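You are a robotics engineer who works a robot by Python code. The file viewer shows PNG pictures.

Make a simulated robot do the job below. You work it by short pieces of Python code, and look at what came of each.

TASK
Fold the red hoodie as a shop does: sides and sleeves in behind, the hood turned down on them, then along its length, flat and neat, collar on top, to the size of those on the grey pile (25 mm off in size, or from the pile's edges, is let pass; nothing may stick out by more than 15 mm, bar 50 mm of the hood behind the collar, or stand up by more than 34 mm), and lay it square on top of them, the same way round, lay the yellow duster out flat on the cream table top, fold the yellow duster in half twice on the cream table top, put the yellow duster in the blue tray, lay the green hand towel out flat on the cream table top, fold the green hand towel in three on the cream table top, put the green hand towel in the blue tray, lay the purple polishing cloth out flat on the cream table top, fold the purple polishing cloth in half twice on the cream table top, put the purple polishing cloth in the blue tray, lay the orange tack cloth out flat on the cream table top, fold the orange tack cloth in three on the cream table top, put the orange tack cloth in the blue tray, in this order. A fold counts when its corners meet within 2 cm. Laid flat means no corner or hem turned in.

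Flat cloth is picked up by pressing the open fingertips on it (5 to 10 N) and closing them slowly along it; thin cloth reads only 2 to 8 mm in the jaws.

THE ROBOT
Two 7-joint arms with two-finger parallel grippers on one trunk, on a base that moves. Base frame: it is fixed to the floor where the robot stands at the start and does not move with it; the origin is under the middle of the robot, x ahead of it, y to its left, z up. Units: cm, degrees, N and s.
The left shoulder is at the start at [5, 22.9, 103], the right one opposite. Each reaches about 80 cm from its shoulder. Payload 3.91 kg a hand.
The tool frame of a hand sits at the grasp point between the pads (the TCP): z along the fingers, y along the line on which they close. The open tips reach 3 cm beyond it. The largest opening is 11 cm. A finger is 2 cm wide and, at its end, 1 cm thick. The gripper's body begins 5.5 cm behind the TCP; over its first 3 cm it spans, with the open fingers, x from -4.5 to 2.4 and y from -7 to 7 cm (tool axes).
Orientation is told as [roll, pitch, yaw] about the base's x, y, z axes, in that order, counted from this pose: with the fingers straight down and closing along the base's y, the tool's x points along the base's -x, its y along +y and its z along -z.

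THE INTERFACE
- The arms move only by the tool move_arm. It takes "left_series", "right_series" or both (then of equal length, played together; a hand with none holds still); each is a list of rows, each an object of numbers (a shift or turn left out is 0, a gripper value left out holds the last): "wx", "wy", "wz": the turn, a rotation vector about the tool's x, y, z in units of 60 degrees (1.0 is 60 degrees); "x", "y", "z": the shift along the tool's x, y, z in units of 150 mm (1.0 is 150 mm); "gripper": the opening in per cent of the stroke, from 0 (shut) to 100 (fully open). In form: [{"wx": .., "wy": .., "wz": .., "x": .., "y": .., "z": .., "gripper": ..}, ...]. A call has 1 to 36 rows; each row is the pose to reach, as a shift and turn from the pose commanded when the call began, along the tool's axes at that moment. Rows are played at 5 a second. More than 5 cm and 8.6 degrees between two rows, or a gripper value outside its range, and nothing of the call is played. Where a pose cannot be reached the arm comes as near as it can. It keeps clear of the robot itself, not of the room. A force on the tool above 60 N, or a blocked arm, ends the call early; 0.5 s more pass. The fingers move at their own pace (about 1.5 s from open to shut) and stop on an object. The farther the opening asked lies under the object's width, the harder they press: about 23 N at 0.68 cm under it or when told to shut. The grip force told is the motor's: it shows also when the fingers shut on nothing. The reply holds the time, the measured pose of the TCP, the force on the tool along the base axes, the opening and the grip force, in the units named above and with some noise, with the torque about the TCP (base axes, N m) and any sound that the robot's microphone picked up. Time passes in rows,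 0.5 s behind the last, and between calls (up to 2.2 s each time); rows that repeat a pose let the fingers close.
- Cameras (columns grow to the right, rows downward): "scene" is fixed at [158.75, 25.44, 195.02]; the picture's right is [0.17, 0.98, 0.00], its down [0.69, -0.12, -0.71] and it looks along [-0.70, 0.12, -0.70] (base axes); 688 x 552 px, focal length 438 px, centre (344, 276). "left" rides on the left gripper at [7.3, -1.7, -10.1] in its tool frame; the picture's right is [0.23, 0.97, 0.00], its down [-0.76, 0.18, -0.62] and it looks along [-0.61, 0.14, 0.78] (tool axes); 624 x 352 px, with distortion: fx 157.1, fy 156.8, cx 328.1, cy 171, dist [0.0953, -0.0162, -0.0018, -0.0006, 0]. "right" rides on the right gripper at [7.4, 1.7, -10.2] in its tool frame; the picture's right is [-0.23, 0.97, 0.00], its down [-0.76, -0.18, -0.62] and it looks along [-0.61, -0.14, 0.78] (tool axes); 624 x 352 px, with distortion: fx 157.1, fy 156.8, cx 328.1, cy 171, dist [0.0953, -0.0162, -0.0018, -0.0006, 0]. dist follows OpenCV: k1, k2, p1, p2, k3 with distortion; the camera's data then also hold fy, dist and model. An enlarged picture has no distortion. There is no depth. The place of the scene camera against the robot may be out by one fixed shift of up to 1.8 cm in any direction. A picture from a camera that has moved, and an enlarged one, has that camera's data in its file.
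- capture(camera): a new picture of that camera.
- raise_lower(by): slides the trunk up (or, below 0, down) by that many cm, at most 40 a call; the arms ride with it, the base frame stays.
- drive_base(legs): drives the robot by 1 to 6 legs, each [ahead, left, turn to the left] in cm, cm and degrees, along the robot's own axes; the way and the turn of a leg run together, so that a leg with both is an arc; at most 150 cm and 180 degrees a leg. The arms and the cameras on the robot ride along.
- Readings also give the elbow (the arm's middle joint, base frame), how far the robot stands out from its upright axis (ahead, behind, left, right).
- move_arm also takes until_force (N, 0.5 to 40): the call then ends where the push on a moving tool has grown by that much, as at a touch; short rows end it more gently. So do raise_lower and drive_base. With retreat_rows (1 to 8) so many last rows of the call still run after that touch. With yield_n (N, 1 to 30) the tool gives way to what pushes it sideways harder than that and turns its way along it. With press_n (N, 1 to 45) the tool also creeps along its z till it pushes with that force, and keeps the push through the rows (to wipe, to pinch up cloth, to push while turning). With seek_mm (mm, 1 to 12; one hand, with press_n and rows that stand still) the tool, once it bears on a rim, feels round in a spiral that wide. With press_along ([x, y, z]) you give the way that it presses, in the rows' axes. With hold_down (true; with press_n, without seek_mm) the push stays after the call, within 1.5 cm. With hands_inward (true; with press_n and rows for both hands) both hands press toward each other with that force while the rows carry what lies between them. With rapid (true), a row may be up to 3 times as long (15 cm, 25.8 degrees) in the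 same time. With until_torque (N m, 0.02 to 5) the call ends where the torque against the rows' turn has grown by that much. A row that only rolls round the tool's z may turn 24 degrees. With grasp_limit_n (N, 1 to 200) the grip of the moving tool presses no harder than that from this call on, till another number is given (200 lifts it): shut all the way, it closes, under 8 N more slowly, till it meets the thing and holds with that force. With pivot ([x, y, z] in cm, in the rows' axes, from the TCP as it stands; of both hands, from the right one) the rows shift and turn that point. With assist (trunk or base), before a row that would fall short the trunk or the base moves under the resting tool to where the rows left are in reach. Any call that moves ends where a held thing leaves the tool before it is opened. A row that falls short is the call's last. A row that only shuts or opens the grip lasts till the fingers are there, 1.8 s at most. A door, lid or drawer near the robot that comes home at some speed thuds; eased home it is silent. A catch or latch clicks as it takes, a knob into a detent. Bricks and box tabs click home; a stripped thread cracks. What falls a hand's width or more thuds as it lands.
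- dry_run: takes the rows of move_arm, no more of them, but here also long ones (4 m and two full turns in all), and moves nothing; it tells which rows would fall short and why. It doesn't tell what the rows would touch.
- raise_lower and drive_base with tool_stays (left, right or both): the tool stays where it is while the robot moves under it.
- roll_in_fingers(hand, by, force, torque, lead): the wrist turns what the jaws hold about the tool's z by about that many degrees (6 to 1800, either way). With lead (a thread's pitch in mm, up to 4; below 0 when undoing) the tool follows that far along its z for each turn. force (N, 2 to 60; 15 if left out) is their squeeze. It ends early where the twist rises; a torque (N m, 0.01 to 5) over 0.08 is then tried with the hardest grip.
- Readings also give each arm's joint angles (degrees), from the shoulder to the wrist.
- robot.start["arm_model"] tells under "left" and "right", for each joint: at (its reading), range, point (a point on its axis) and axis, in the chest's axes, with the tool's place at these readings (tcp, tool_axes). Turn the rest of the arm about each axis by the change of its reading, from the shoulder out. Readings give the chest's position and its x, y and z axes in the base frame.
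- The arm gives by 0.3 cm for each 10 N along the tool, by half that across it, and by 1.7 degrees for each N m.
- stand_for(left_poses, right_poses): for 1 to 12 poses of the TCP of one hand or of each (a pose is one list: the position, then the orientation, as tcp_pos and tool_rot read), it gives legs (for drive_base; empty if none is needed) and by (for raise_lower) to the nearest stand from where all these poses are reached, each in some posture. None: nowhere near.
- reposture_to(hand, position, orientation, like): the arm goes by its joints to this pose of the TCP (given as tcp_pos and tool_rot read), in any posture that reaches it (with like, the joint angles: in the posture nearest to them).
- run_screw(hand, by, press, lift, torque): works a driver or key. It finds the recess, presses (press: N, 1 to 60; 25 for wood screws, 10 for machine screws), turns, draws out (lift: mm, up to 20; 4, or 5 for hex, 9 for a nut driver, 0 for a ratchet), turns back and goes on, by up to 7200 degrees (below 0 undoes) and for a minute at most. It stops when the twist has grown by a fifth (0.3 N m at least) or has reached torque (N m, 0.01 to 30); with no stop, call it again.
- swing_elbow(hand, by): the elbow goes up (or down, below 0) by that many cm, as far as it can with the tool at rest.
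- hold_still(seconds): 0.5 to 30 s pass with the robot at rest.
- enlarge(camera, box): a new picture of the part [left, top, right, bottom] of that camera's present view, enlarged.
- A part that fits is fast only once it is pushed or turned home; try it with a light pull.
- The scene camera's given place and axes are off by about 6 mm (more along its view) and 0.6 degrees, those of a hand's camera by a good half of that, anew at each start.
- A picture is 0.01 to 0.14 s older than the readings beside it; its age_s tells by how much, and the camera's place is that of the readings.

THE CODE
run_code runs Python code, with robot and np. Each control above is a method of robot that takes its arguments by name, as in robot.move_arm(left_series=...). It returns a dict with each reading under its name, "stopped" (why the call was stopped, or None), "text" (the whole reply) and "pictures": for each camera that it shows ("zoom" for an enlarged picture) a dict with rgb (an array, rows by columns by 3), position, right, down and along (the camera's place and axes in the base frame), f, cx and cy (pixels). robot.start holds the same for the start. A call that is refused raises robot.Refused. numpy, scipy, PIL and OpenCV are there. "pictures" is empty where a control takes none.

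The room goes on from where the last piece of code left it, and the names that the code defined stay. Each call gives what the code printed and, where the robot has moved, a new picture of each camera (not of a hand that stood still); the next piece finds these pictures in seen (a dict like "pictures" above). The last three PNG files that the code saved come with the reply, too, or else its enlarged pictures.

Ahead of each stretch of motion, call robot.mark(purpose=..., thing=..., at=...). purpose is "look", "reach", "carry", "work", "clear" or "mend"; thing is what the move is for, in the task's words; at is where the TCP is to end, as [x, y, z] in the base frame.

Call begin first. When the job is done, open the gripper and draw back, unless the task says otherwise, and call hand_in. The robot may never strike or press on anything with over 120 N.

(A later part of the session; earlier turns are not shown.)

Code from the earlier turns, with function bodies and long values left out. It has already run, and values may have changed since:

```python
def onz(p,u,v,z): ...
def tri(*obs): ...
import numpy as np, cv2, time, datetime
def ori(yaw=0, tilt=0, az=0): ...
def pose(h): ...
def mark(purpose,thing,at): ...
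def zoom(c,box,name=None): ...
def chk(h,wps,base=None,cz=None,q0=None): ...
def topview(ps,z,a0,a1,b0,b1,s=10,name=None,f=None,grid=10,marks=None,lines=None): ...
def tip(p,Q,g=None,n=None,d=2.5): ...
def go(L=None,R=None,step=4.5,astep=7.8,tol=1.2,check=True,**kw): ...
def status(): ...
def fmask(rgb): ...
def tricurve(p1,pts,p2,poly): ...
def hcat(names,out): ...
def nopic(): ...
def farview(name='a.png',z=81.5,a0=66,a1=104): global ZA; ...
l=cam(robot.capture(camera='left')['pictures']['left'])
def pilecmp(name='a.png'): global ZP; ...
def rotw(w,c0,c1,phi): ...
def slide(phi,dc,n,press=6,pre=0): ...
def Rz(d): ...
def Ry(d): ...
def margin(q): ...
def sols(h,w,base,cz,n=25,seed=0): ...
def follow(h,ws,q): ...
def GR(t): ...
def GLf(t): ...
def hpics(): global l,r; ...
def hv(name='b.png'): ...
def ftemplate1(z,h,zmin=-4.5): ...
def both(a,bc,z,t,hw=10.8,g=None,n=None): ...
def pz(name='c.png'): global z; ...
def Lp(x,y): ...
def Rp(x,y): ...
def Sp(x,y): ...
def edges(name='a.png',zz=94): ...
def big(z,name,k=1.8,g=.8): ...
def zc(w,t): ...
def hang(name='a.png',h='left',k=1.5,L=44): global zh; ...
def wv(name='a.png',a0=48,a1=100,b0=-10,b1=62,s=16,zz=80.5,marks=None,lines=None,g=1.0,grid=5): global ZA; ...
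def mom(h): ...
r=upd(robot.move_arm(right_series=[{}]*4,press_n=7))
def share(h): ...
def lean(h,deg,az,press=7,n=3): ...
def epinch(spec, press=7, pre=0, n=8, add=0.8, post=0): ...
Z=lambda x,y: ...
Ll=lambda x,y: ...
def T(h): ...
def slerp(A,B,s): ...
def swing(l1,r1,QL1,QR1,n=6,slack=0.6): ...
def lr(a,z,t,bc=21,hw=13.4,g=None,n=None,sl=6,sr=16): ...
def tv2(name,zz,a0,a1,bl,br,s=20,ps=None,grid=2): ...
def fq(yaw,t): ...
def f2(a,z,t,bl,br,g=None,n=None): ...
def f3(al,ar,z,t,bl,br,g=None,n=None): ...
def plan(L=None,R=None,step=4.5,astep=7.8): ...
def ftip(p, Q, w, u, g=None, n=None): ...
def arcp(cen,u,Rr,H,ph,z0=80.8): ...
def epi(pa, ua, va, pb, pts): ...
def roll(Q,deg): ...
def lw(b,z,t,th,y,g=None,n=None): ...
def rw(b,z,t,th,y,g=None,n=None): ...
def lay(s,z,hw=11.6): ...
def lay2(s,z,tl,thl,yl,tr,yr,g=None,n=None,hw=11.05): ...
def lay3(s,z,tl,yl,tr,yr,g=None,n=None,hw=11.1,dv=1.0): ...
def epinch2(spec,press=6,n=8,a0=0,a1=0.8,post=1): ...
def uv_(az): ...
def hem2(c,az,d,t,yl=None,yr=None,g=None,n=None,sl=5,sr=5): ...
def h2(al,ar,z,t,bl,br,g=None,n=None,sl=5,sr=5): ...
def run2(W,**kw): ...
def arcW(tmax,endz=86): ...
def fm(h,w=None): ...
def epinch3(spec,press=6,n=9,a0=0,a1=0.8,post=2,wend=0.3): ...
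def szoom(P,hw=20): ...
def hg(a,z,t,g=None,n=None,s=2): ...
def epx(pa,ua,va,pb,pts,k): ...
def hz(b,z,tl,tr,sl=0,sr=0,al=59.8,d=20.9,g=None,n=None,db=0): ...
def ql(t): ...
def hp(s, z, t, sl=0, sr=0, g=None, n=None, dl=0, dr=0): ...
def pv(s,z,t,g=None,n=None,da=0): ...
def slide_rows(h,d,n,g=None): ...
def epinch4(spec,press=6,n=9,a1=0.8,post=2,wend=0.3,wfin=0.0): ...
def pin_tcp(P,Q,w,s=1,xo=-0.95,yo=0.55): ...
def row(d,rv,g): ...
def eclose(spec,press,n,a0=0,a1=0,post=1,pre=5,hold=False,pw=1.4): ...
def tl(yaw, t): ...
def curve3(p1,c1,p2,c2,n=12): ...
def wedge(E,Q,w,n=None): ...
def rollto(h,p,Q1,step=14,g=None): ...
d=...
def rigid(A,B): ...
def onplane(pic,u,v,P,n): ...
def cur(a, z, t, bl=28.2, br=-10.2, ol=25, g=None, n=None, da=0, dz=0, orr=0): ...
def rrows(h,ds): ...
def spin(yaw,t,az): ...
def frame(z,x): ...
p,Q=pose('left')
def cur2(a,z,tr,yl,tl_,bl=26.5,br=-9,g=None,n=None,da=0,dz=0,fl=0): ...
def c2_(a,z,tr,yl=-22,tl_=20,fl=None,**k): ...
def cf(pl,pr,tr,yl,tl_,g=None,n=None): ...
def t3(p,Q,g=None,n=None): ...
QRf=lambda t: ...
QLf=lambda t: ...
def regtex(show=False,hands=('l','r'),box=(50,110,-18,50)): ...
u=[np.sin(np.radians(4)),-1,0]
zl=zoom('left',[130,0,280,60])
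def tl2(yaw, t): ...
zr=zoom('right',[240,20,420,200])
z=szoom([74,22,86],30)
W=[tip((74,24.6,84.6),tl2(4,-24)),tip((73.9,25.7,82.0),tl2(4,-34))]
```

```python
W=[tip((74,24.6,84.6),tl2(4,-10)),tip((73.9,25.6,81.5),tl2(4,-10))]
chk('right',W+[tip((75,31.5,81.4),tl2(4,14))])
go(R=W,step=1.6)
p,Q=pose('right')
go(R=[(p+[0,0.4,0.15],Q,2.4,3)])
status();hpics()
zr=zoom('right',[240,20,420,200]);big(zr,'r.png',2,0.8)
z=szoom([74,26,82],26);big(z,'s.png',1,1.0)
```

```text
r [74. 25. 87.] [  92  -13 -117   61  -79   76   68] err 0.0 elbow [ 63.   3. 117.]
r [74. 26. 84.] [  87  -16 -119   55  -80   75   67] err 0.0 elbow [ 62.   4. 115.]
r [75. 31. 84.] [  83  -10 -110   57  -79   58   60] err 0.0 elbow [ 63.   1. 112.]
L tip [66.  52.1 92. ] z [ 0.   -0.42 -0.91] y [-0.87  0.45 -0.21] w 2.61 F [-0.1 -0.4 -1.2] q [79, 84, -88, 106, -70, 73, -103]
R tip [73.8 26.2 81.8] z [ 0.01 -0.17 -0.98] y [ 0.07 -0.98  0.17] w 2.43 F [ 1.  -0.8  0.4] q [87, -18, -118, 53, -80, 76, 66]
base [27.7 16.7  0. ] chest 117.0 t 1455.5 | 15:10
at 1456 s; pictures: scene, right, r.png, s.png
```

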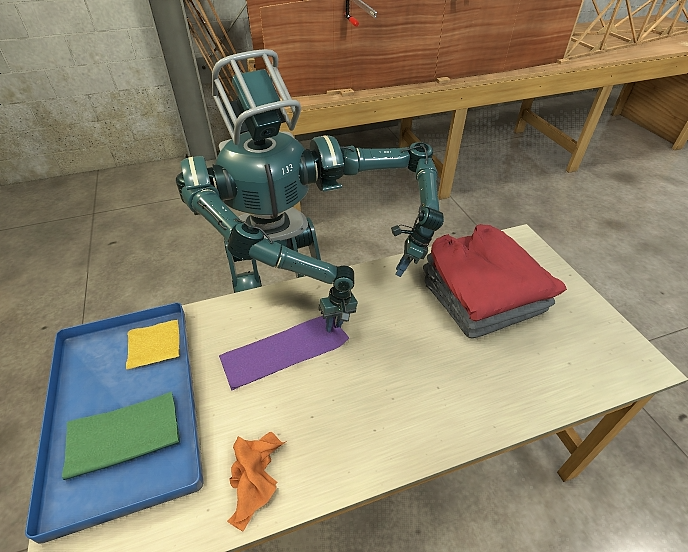

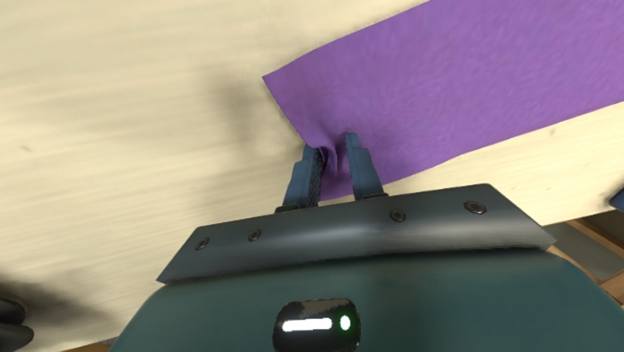

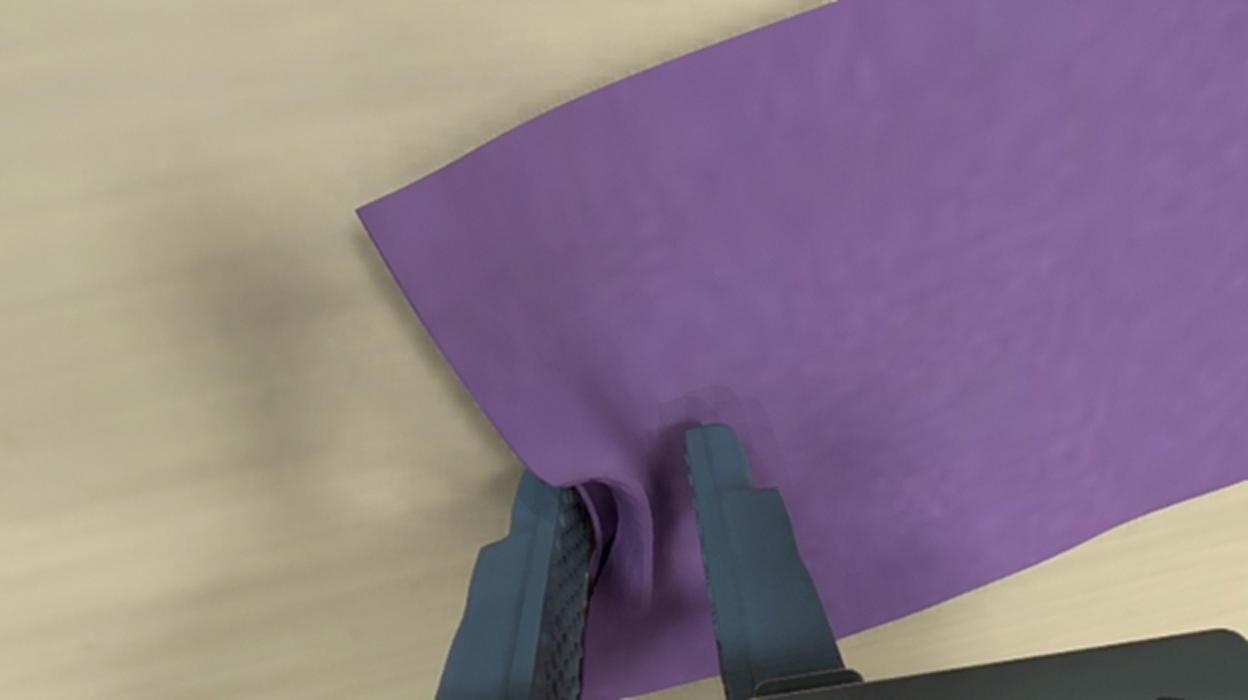

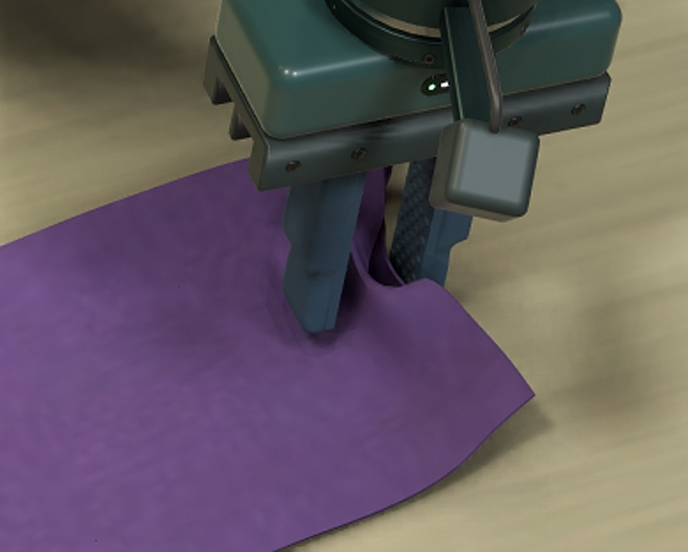

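```python
p,Q=pose('right');Eo=p+3*Q[:,2]-Q[:,1]*1.2;print(Eo)
Q1=tl2(4,-4)
Eo[2]=80.45
def wedge2(E,Q,w,sgn,n=None,g=None): return (np.array(E,float)+sgn*Q[:,1]*max(w,0.35)/2-3*Q[:,2],Q,w if g is None else g,n)
W=[wedge2(Eo,Q1,2.4,1,2)]+[wedge2(Eo,Q1,w_,1,1) for w_ in (2.0,1.6,1.2,0.8,0.4)]+[wedge2(Eo,Q1,0,1,4)]
go(R=W,step=1.5,astep=6)
status();hpics()
zr=zoom('right',[240,20,420,200]);big(zr,'r.png',2,0.8)
z=szoom([74,26,82],26);big(z,'s.png',1,1.0)
```

```text
[73.768428   27.30157481 81.06720374]
L tip [66.  52.1 92. ] z [ 0.   -0.42 -0.91] y [-0.87  0.45 -0.21] w 2.61 F [-0.5  0.8 -0.4] q [79, 84, -88, 106, -70, 73, -103]
R tip [73.9 27.  80.8] z [-0.   -0.07 -1.  ] y [ 0.07 -0.99  0.07] w 0.33 F [-0.8 -0.8  1.1] q [86, -15, -117, 56, -80, 71, 66]
base [27.7 16.7  0. ] chest 117.0 t 1458.6 | 15:10
at 1459 s; pictures: scene, right, r.png, s.png
```

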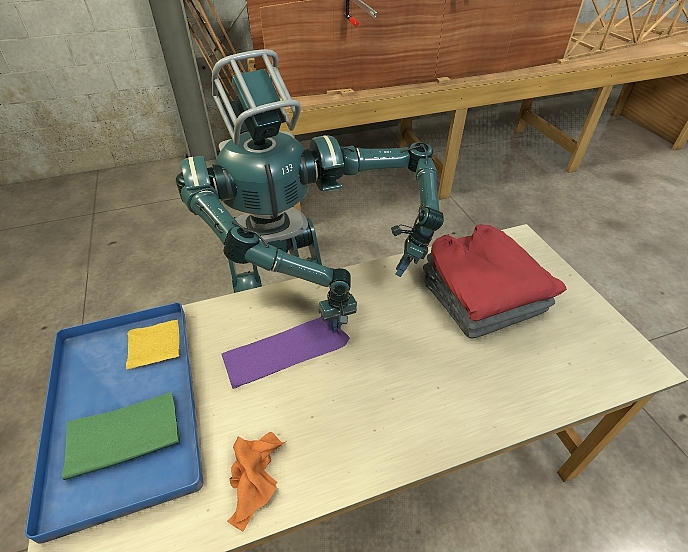

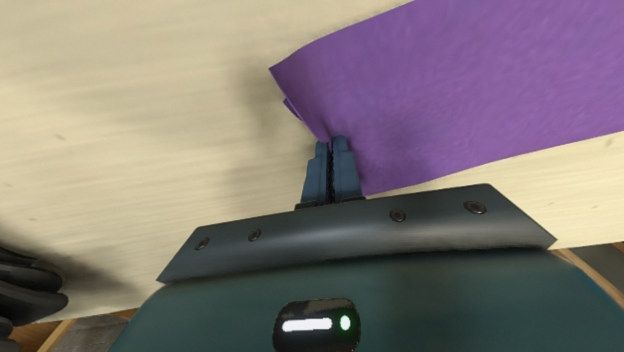

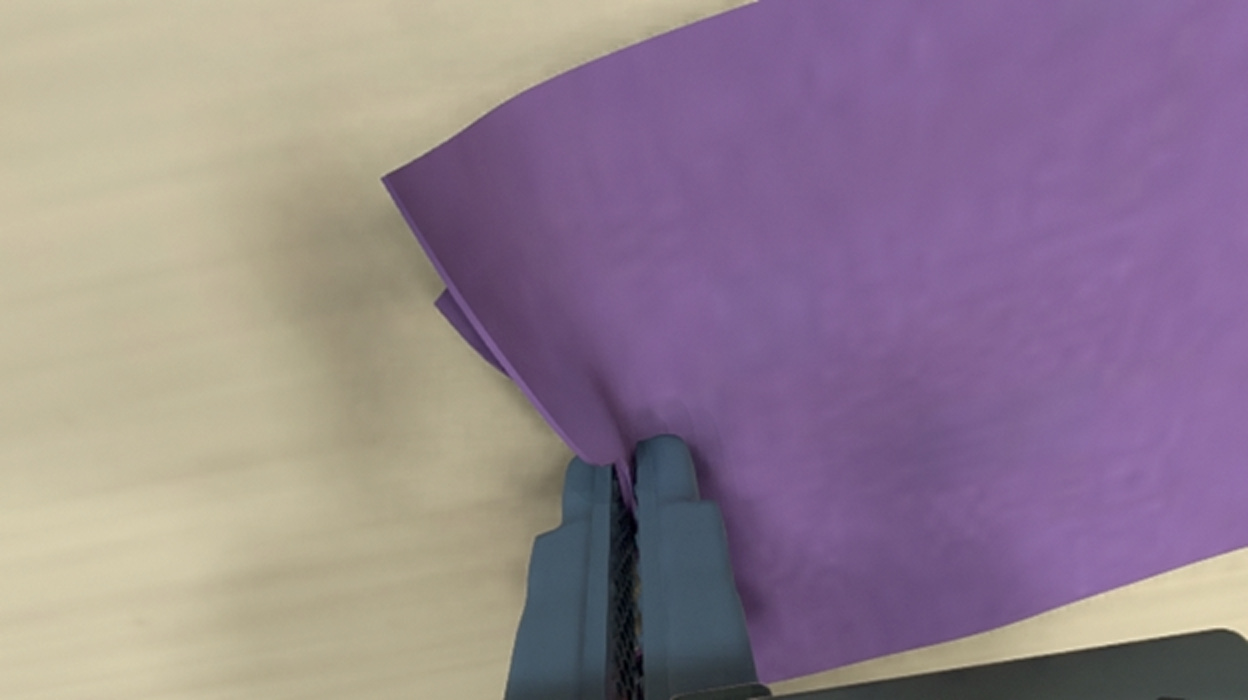

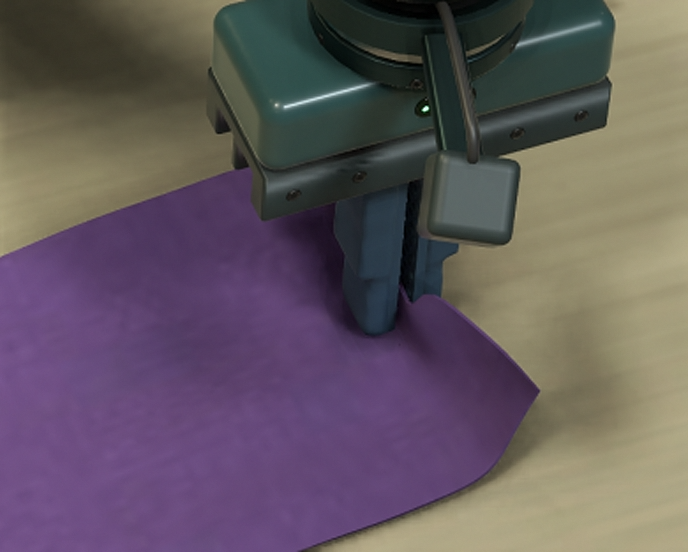

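```python
print('bottom',onz(zr,435/2,303/2,80.4).round(1),'top',tri((zr,381/2,178/2),(z,540,391)))
mark('work','purple polishing cloth',[78.3,-7,84.5])
W=[tip((74,26.4,84.5),tl2(4,-9)),tip((74.3,23.3,89.5),tl2(4,-8))]
go(R=W,step=2)
status();hpics()
zr=zoom('right',[240,20,420,200]);big(zr,'r.png',2,0.8)
z=szoom([74,22,86],30);big(z,'s.png',1,1.0)
```

```text
bottom [78.2 29.9 80.4] top (array([80.43873893, 29.65203204, 82.97323889]), [0.18, 0.18])
L tip [66.  52.1 92. ] z [ 0.   -0.42 -0.91] y [-0.87  0.45 -0.21] w 2.61 F [0.4 0.9 0.1] q [79, 84, -88, 106, -70, 73, -103]
R tip [74.  23.1 89.5] z [ 0.01 -0.13 -0.99] y [ 0.07 -0.99  0.13] w 0.36 F [ 0.4 -0.3 -0.7] q [97, -7, -113, 68, -77, 78, 68]
base [27.7 16.7  0. ] chest 117.0 t 1460.1 | 15:10
at 1460 s; pictures: scene, right, r.png, s.png
```

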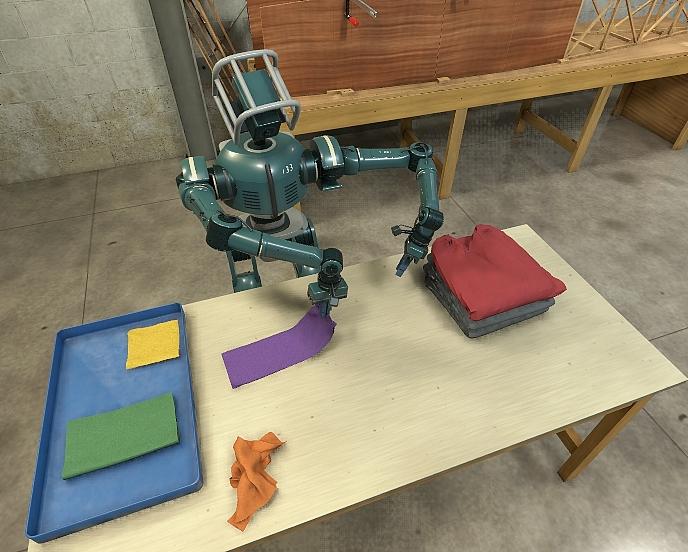

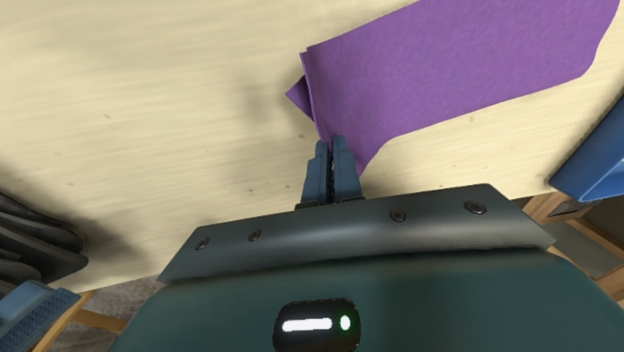

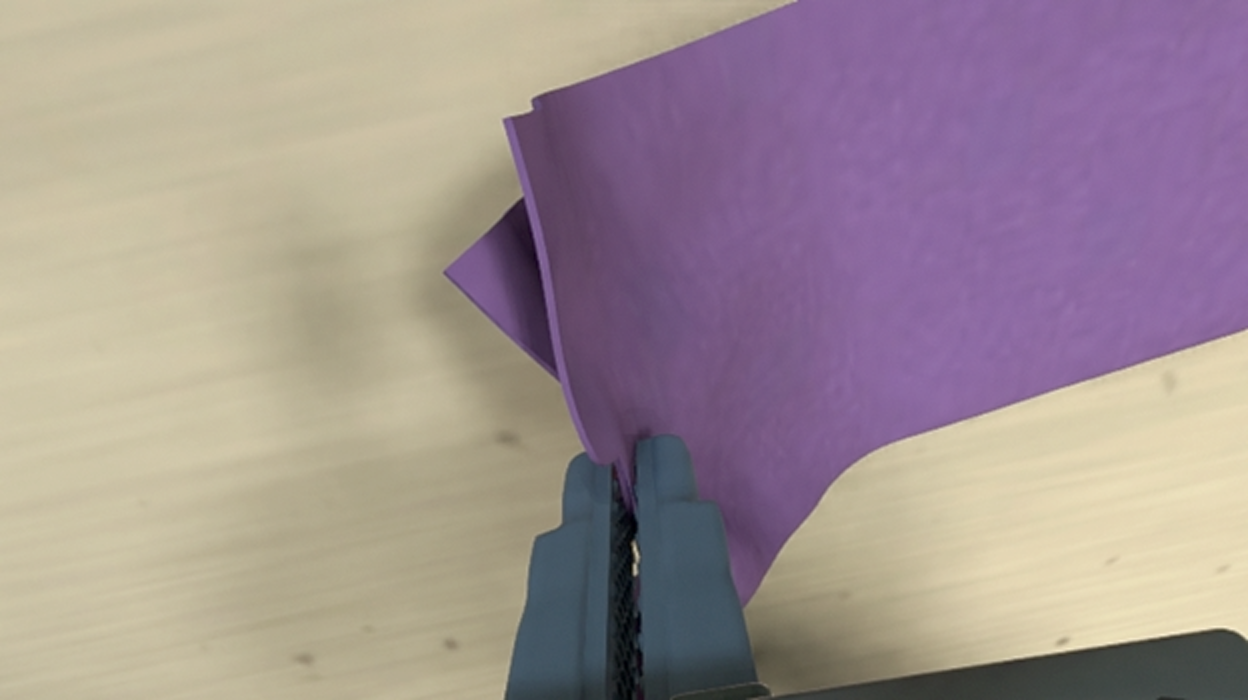

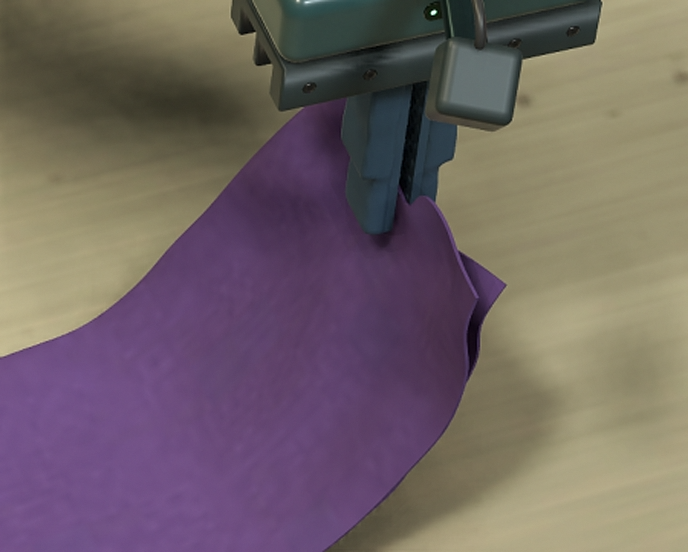

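```python
p,Q=pose('right');tp=p+2.2*Q[:,2]
cb=tri((zr,444/2,271/2),(z,506,285));ct=tri((zr,503/2,119/2),(z,478,298))
print(cb,np.linalg.norm(cb[0]-tp),ct,np.linalg.norm(ct[0]-tp),tp)
wv('a.png',60,92,-16,36,s=20,zz=80.3,grid=2)
```

```text
(array([78.94526198, 25.83116211, 89.76198827]), [0.25, 0.25]) 5.671063164644699 (array([80.99165414, 24.20040908, 92.17471344]), [0.26, 0.26]) 7.484594940693581 [73.9624462  23.12442167 89.83983696]
at 1460 s; pictures: a.png
```

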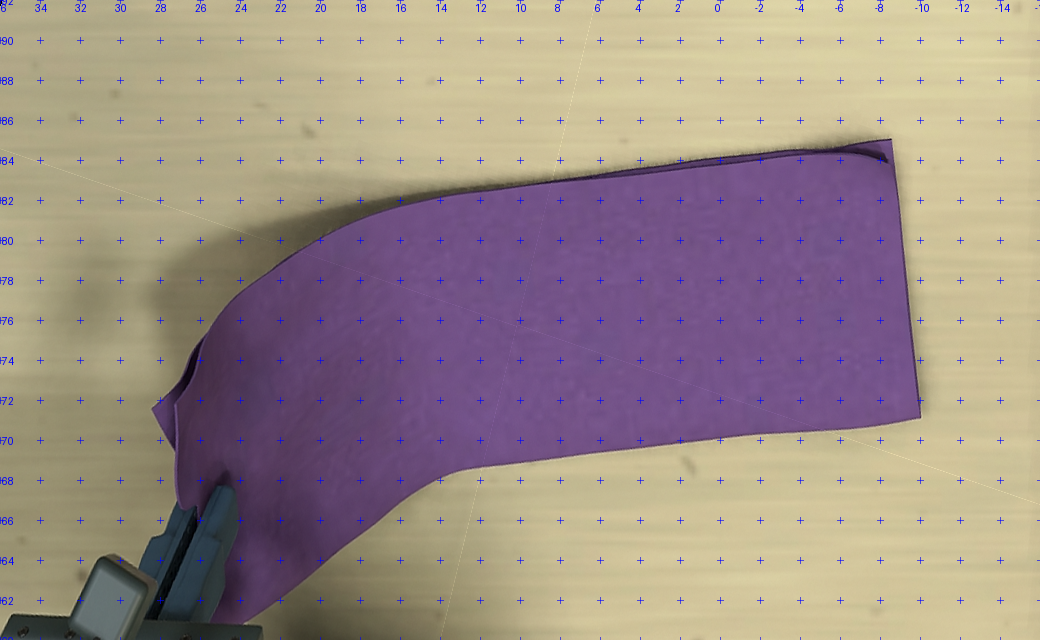

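```python
W=[tip((74.9,17,94),tl2(5,0)),tip((75.7,9.7,95.3),tl2(5,10)),tip((76.5,2.5,93),tl2(6,22)),tip((77.2,-3,88.5),tl2(6,32)),tip((77.6,-6.4,84.8),tl2(6,38))]
chk('right',W)
go(R=W,step=2.5)
status();hpics()
wv('a.png',62,92,-16,18,s=24,zz=80.6,grid=2)
topview([r],80.6,62,92,-16,18,s=24,name='t.png',grid=2)
zr=zoom('right',[200,20,420,200]);big(zr,'r.png',2,0.8)
```

```text
r [75. 17. 96.] [ 102   10 -109   84  -76   75   65] err 0.0 elbow [ 63. -10. 123.]
r [76.  9. 98.] [ 102   28 -107   93  -74   70   56] err 0.0 elbow [ 61. -19. 122.]
r [77.  2. 95.] [  95   44 -104   94  -69   65   37] err 0.0 elbow [ 56. -26. 119.]
r [77. -4. 91.] [  85   52 -101   86  -61   62   17] err 0.0 elbow [ 54. -29. 115.]
r [78. -8. 87.] [ 77  53 -98  77 -53  63   2] err 0.0 elbow [ 53. -30. 112.]
L tip [66.  52.1 92. ] z [ 0.   -0.42 -0.91] y [-0.87  0.45 -0.21] w 2.61 F [0.  0.2 0.3] q [79, 84, -88, 106, -70, 73, -103]
R tip [77.9 -6.2 84.9] z [-0.06  0.61 -0.79] y [ 0.09 -0.79 -0.61] w 0.36 F [ 0.6  0.7 -0.3] q [76, 52, -96, 75, -54, 64, 2]
base [27.7 16.7  0. ] chest 117.0 t 1464.3 | 15:11
at 1465 s; pictures: scene, right, a.png, t.png, r.png
```

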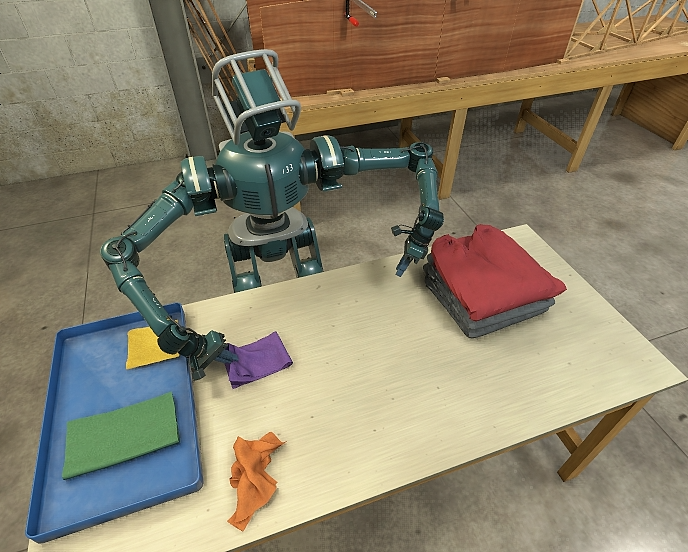

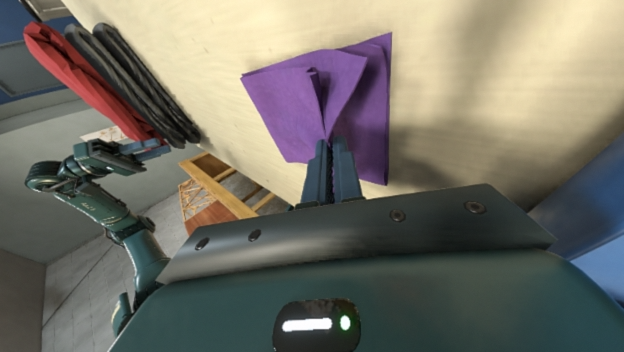

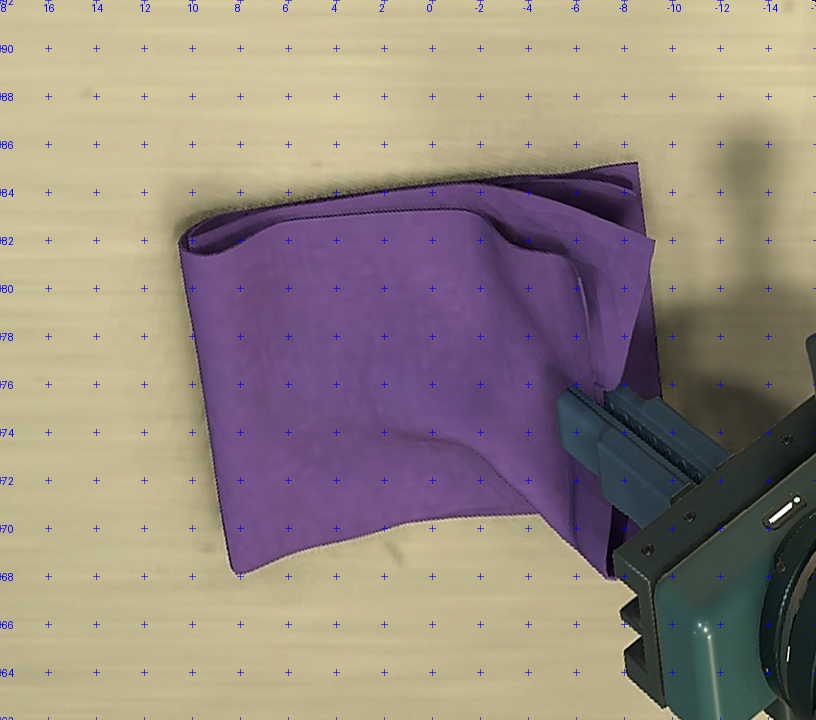

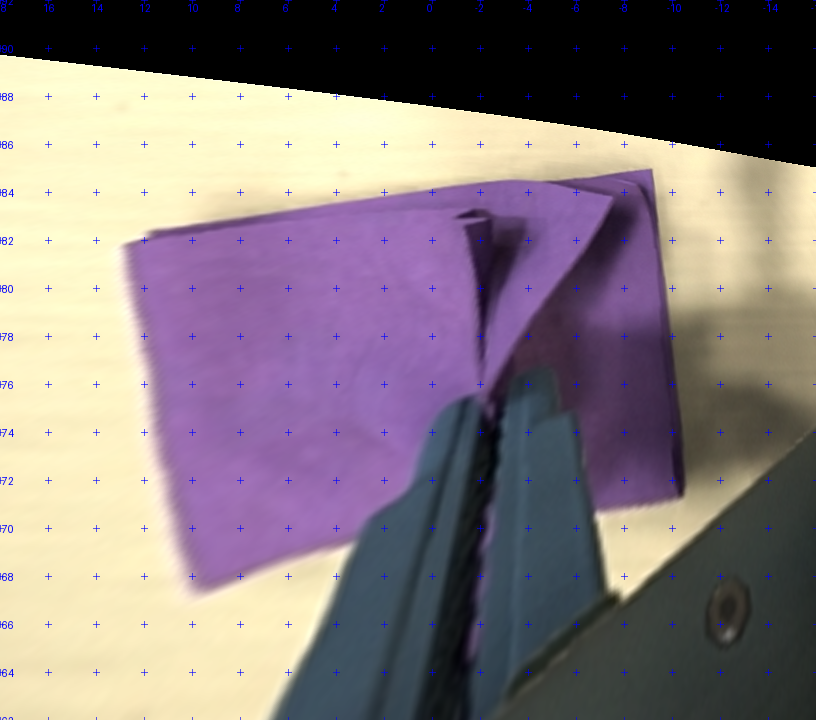

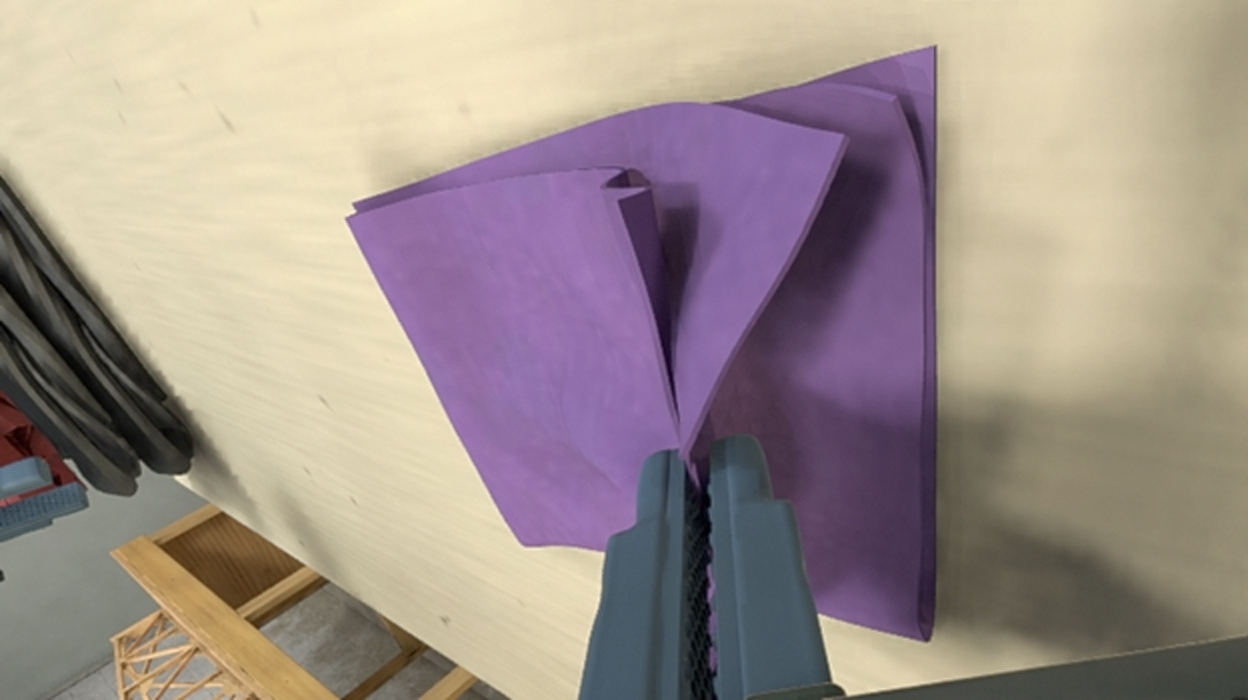

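```python
Q1=tl2(6,40)
go(R=[tip((78.1,-7.3,82.2),Q1)],step=1.5)
p,Q=pose('right');d=Q[:,1]*(1 if Q[2,1]>0 else -1)
go(R=[(p+d*0.9,Q,2.3,3)])
status();hpics()
wv('a.png',62,92,-16,18,s=24,zz=80.8,grid=2)
zr=zoom('right',[200,10,420,190]);big(zr,'r.png',2,0.8)
```

```text
L tip [66.  52.1 92. ] z [ 0.   -0.42 -0.91] y [-0.87  0.45 -0.21] w 2.61 F [-0.3 -0.3  0.2] q [79, 84, -88, 106, -70, 73, -103]
R tip [77.9 -6.6 82.8] z [-0.07  0.64 -0.77] y [ 0.08 -0.76 -0.64] w 2.23 F [ 0.7 -0.1 -0.1] q [72, 51, -95, 71, -52, 64, -2]
base [27.7 16.7  0. ] chest 117.0 t 1466.5 | 15:12
at 1467 s; pictures: scene, right, a.png, r.png
```

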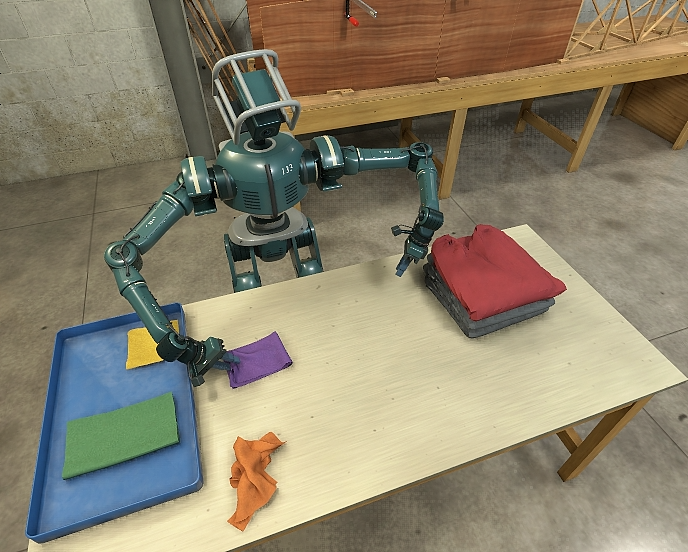

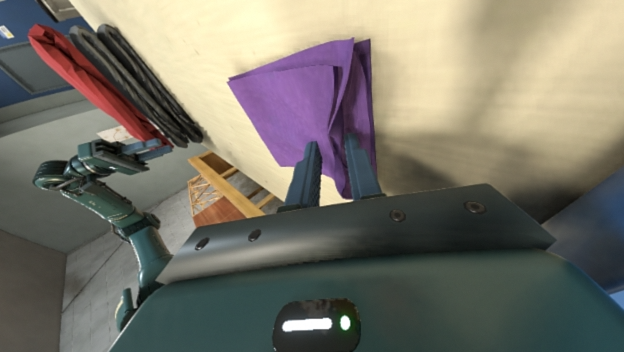

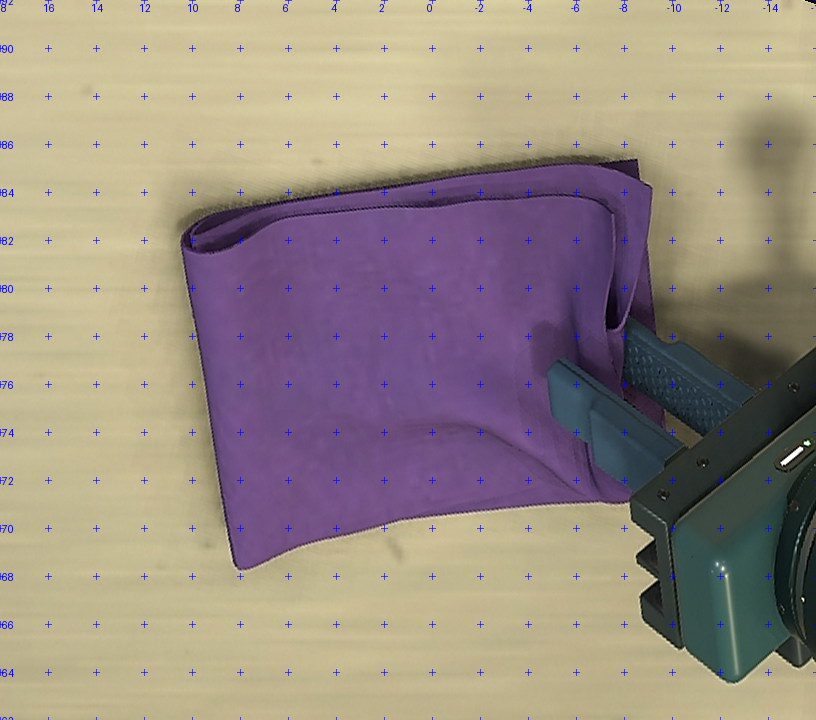

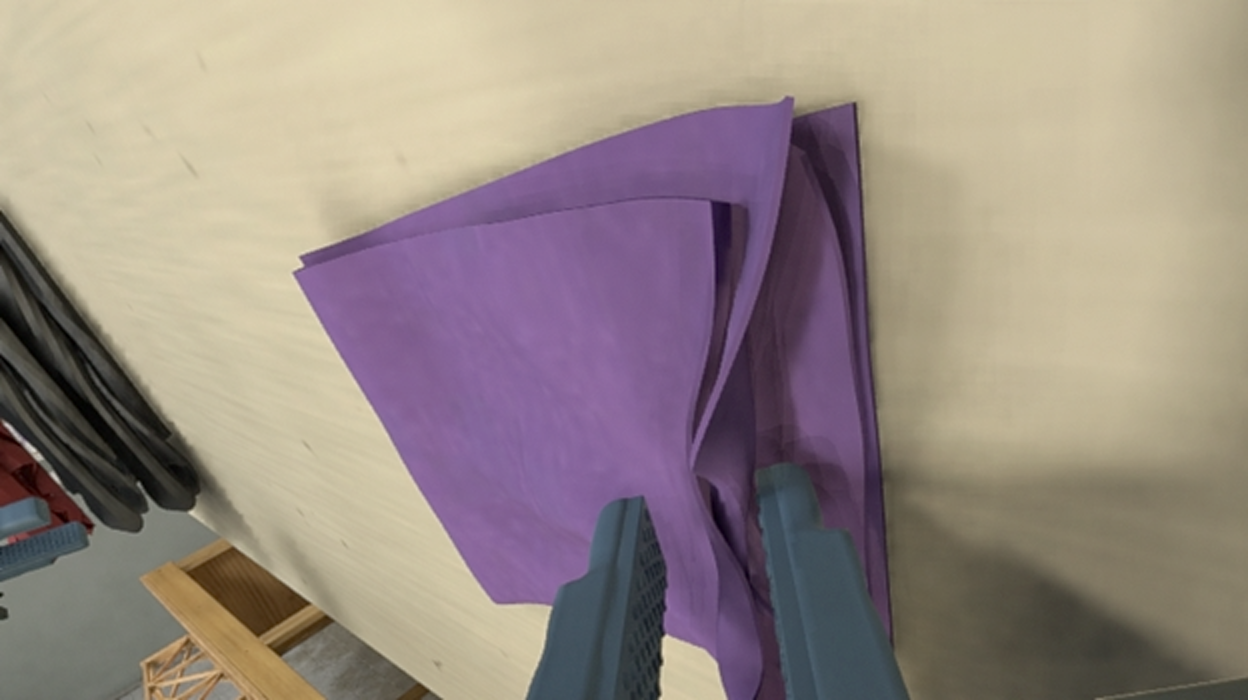

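```python
mark('clear','purple polishing cloth',[78.5,-12,91])
W=[tip((78.3,-8.4,82.5),tl2(6,24),2.6),tip((78.6,-10.4,81.8),tl2(6,10),2.6),tip((78.8,-12.3,81.55),tl2(6,3),2.6),tip((78.8,-12.6,84.5),tl2(6,3),2.6),tip((78.5,-11.5,88),tl2(6,8),2.6)]
go(R=W,step=1.5,astep=6)
status();hpics()
wv('a.png',62,92,-16,18,s=24,zz=80.8,grid=2)
zr=zoom('right',[220,20,400,180]);big(zr,'r.png',2,0.8)
zs=szoom([79,-6,81],22);big(zs,'s.png',1,0.8)
```

```text
L tip [66.  52.1 92. ] z [ 0.   -0.42 -0.91] y [-0.87  0.45 -0.21] w 2.61 F [ 0.2 -0.1  0.5] q [79, 84, -87, 106, -70, 74, -103]
R tip [ 78.5 -11.5  88. ] z [-0.01  0.14 -0.99] y [ 0.11 -0.98 -0.14] w 2.56 F [-0.7 -0.5  0. ] q [95, 50, -111, 85, -77, 70, 25]
base [27.7 16.7  0. ] chest 116.37 t 1469.8 | 15:12
at 1470 s; pictures: scene, right, a.png, r.png, s.png
```

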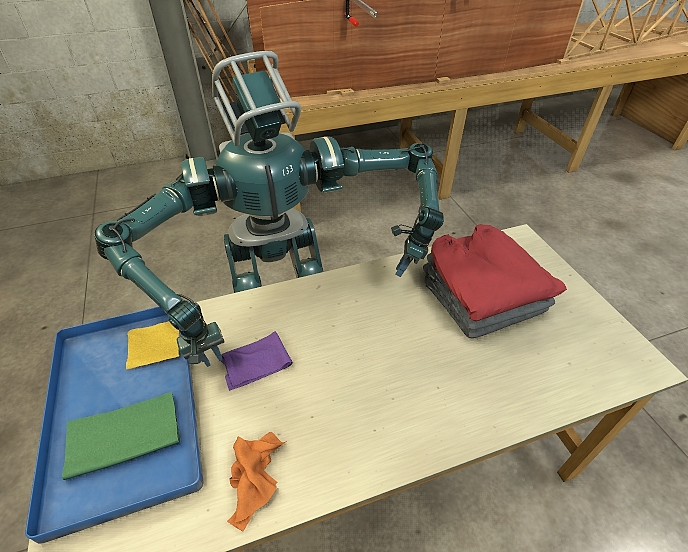

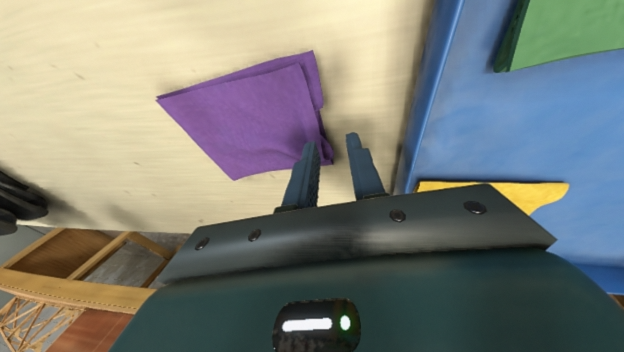

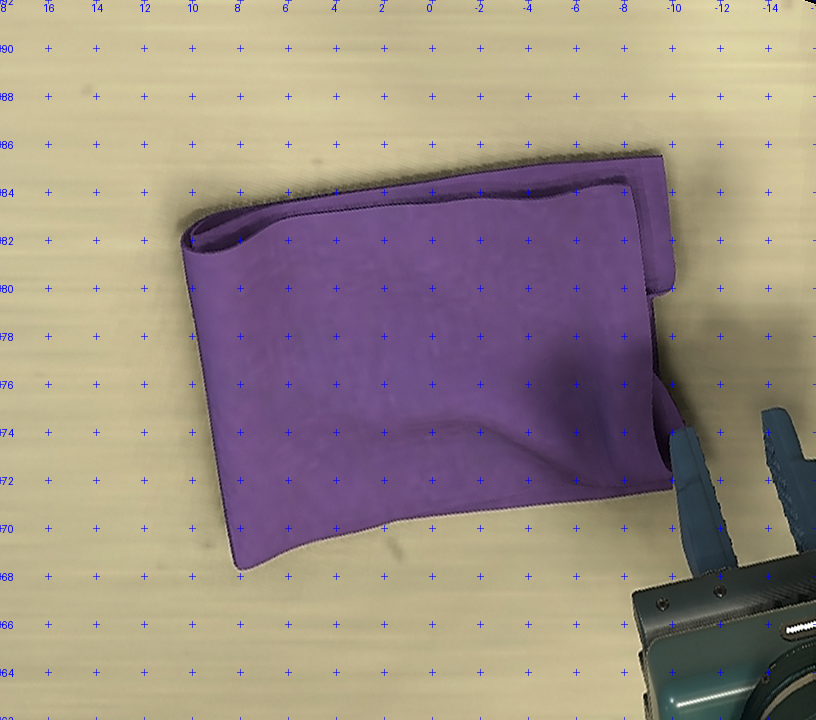

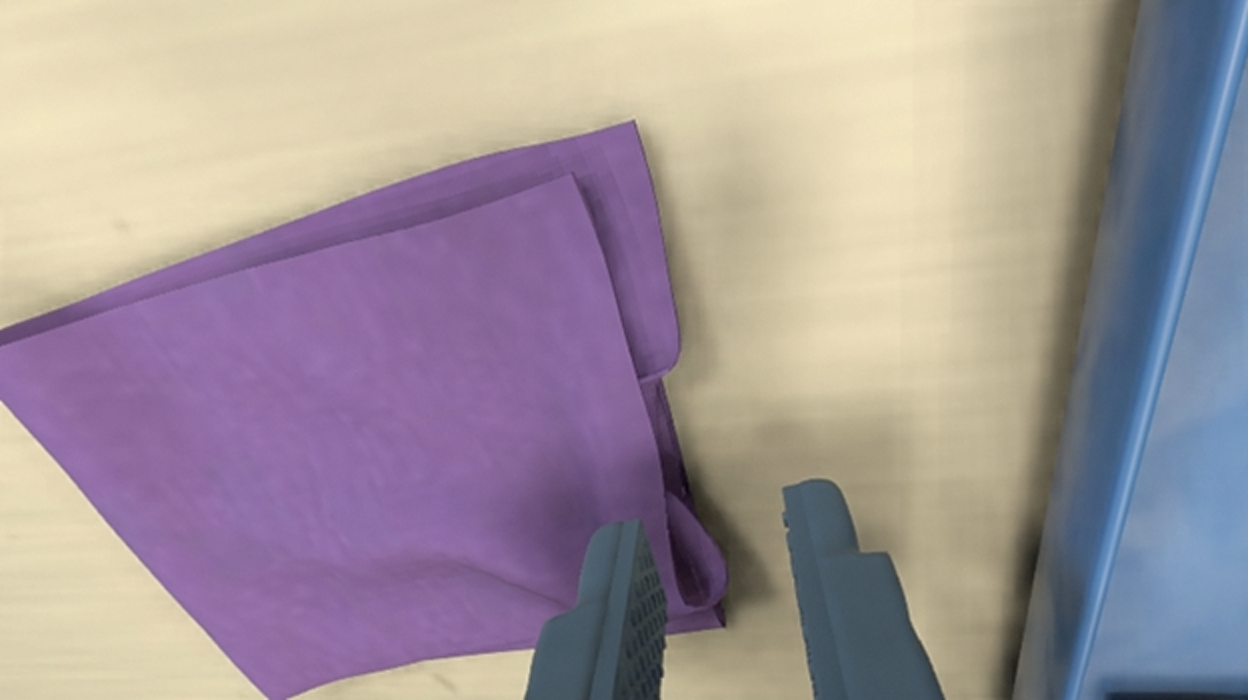

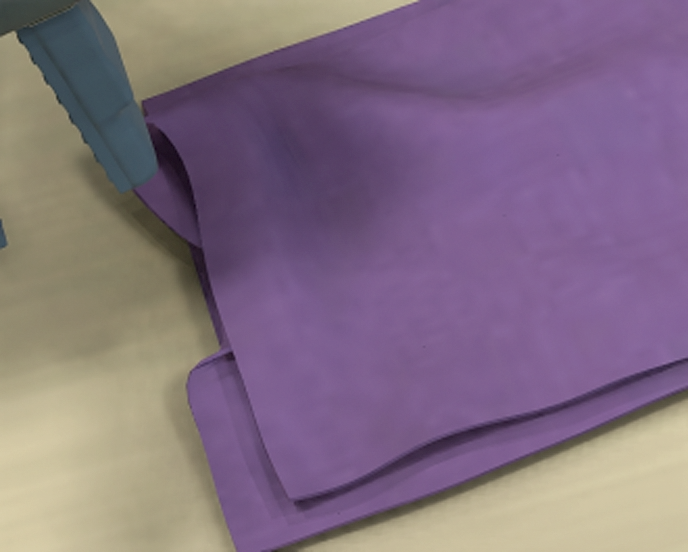

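```python
import inspect
status()
wv('a.png',62,92,-18,16,s=28,zz=81,grid=2)
hpics()
big(r,'b.png',2.0)
z=szoom([80,-8,81],18); big(z,'c.png',1.5)
```

```text
L tip [66.  52.1 92. ] z [ 0.   -0.42 -0.91] y [-0.87  0.45 -0.21] w 2.61 F [ 0.2 -0.1  0.5] q [79, 84, -87, 106, -70, 74, -103]
R tip [ 78.5 -11.5  88. ] z [-0.01  0.14 -0.99] y [ 0.11 -0.98 -0.14] w 2.56 F [-0.7 -0.5  0. ] q [95, 50, -111, 85, -77, 70, 25]
base [27.7 16.7  0. ] chest 116.37 t 1469.8 | 15:13
at 1470 s; pictures: a.png, b.png, c.png
```

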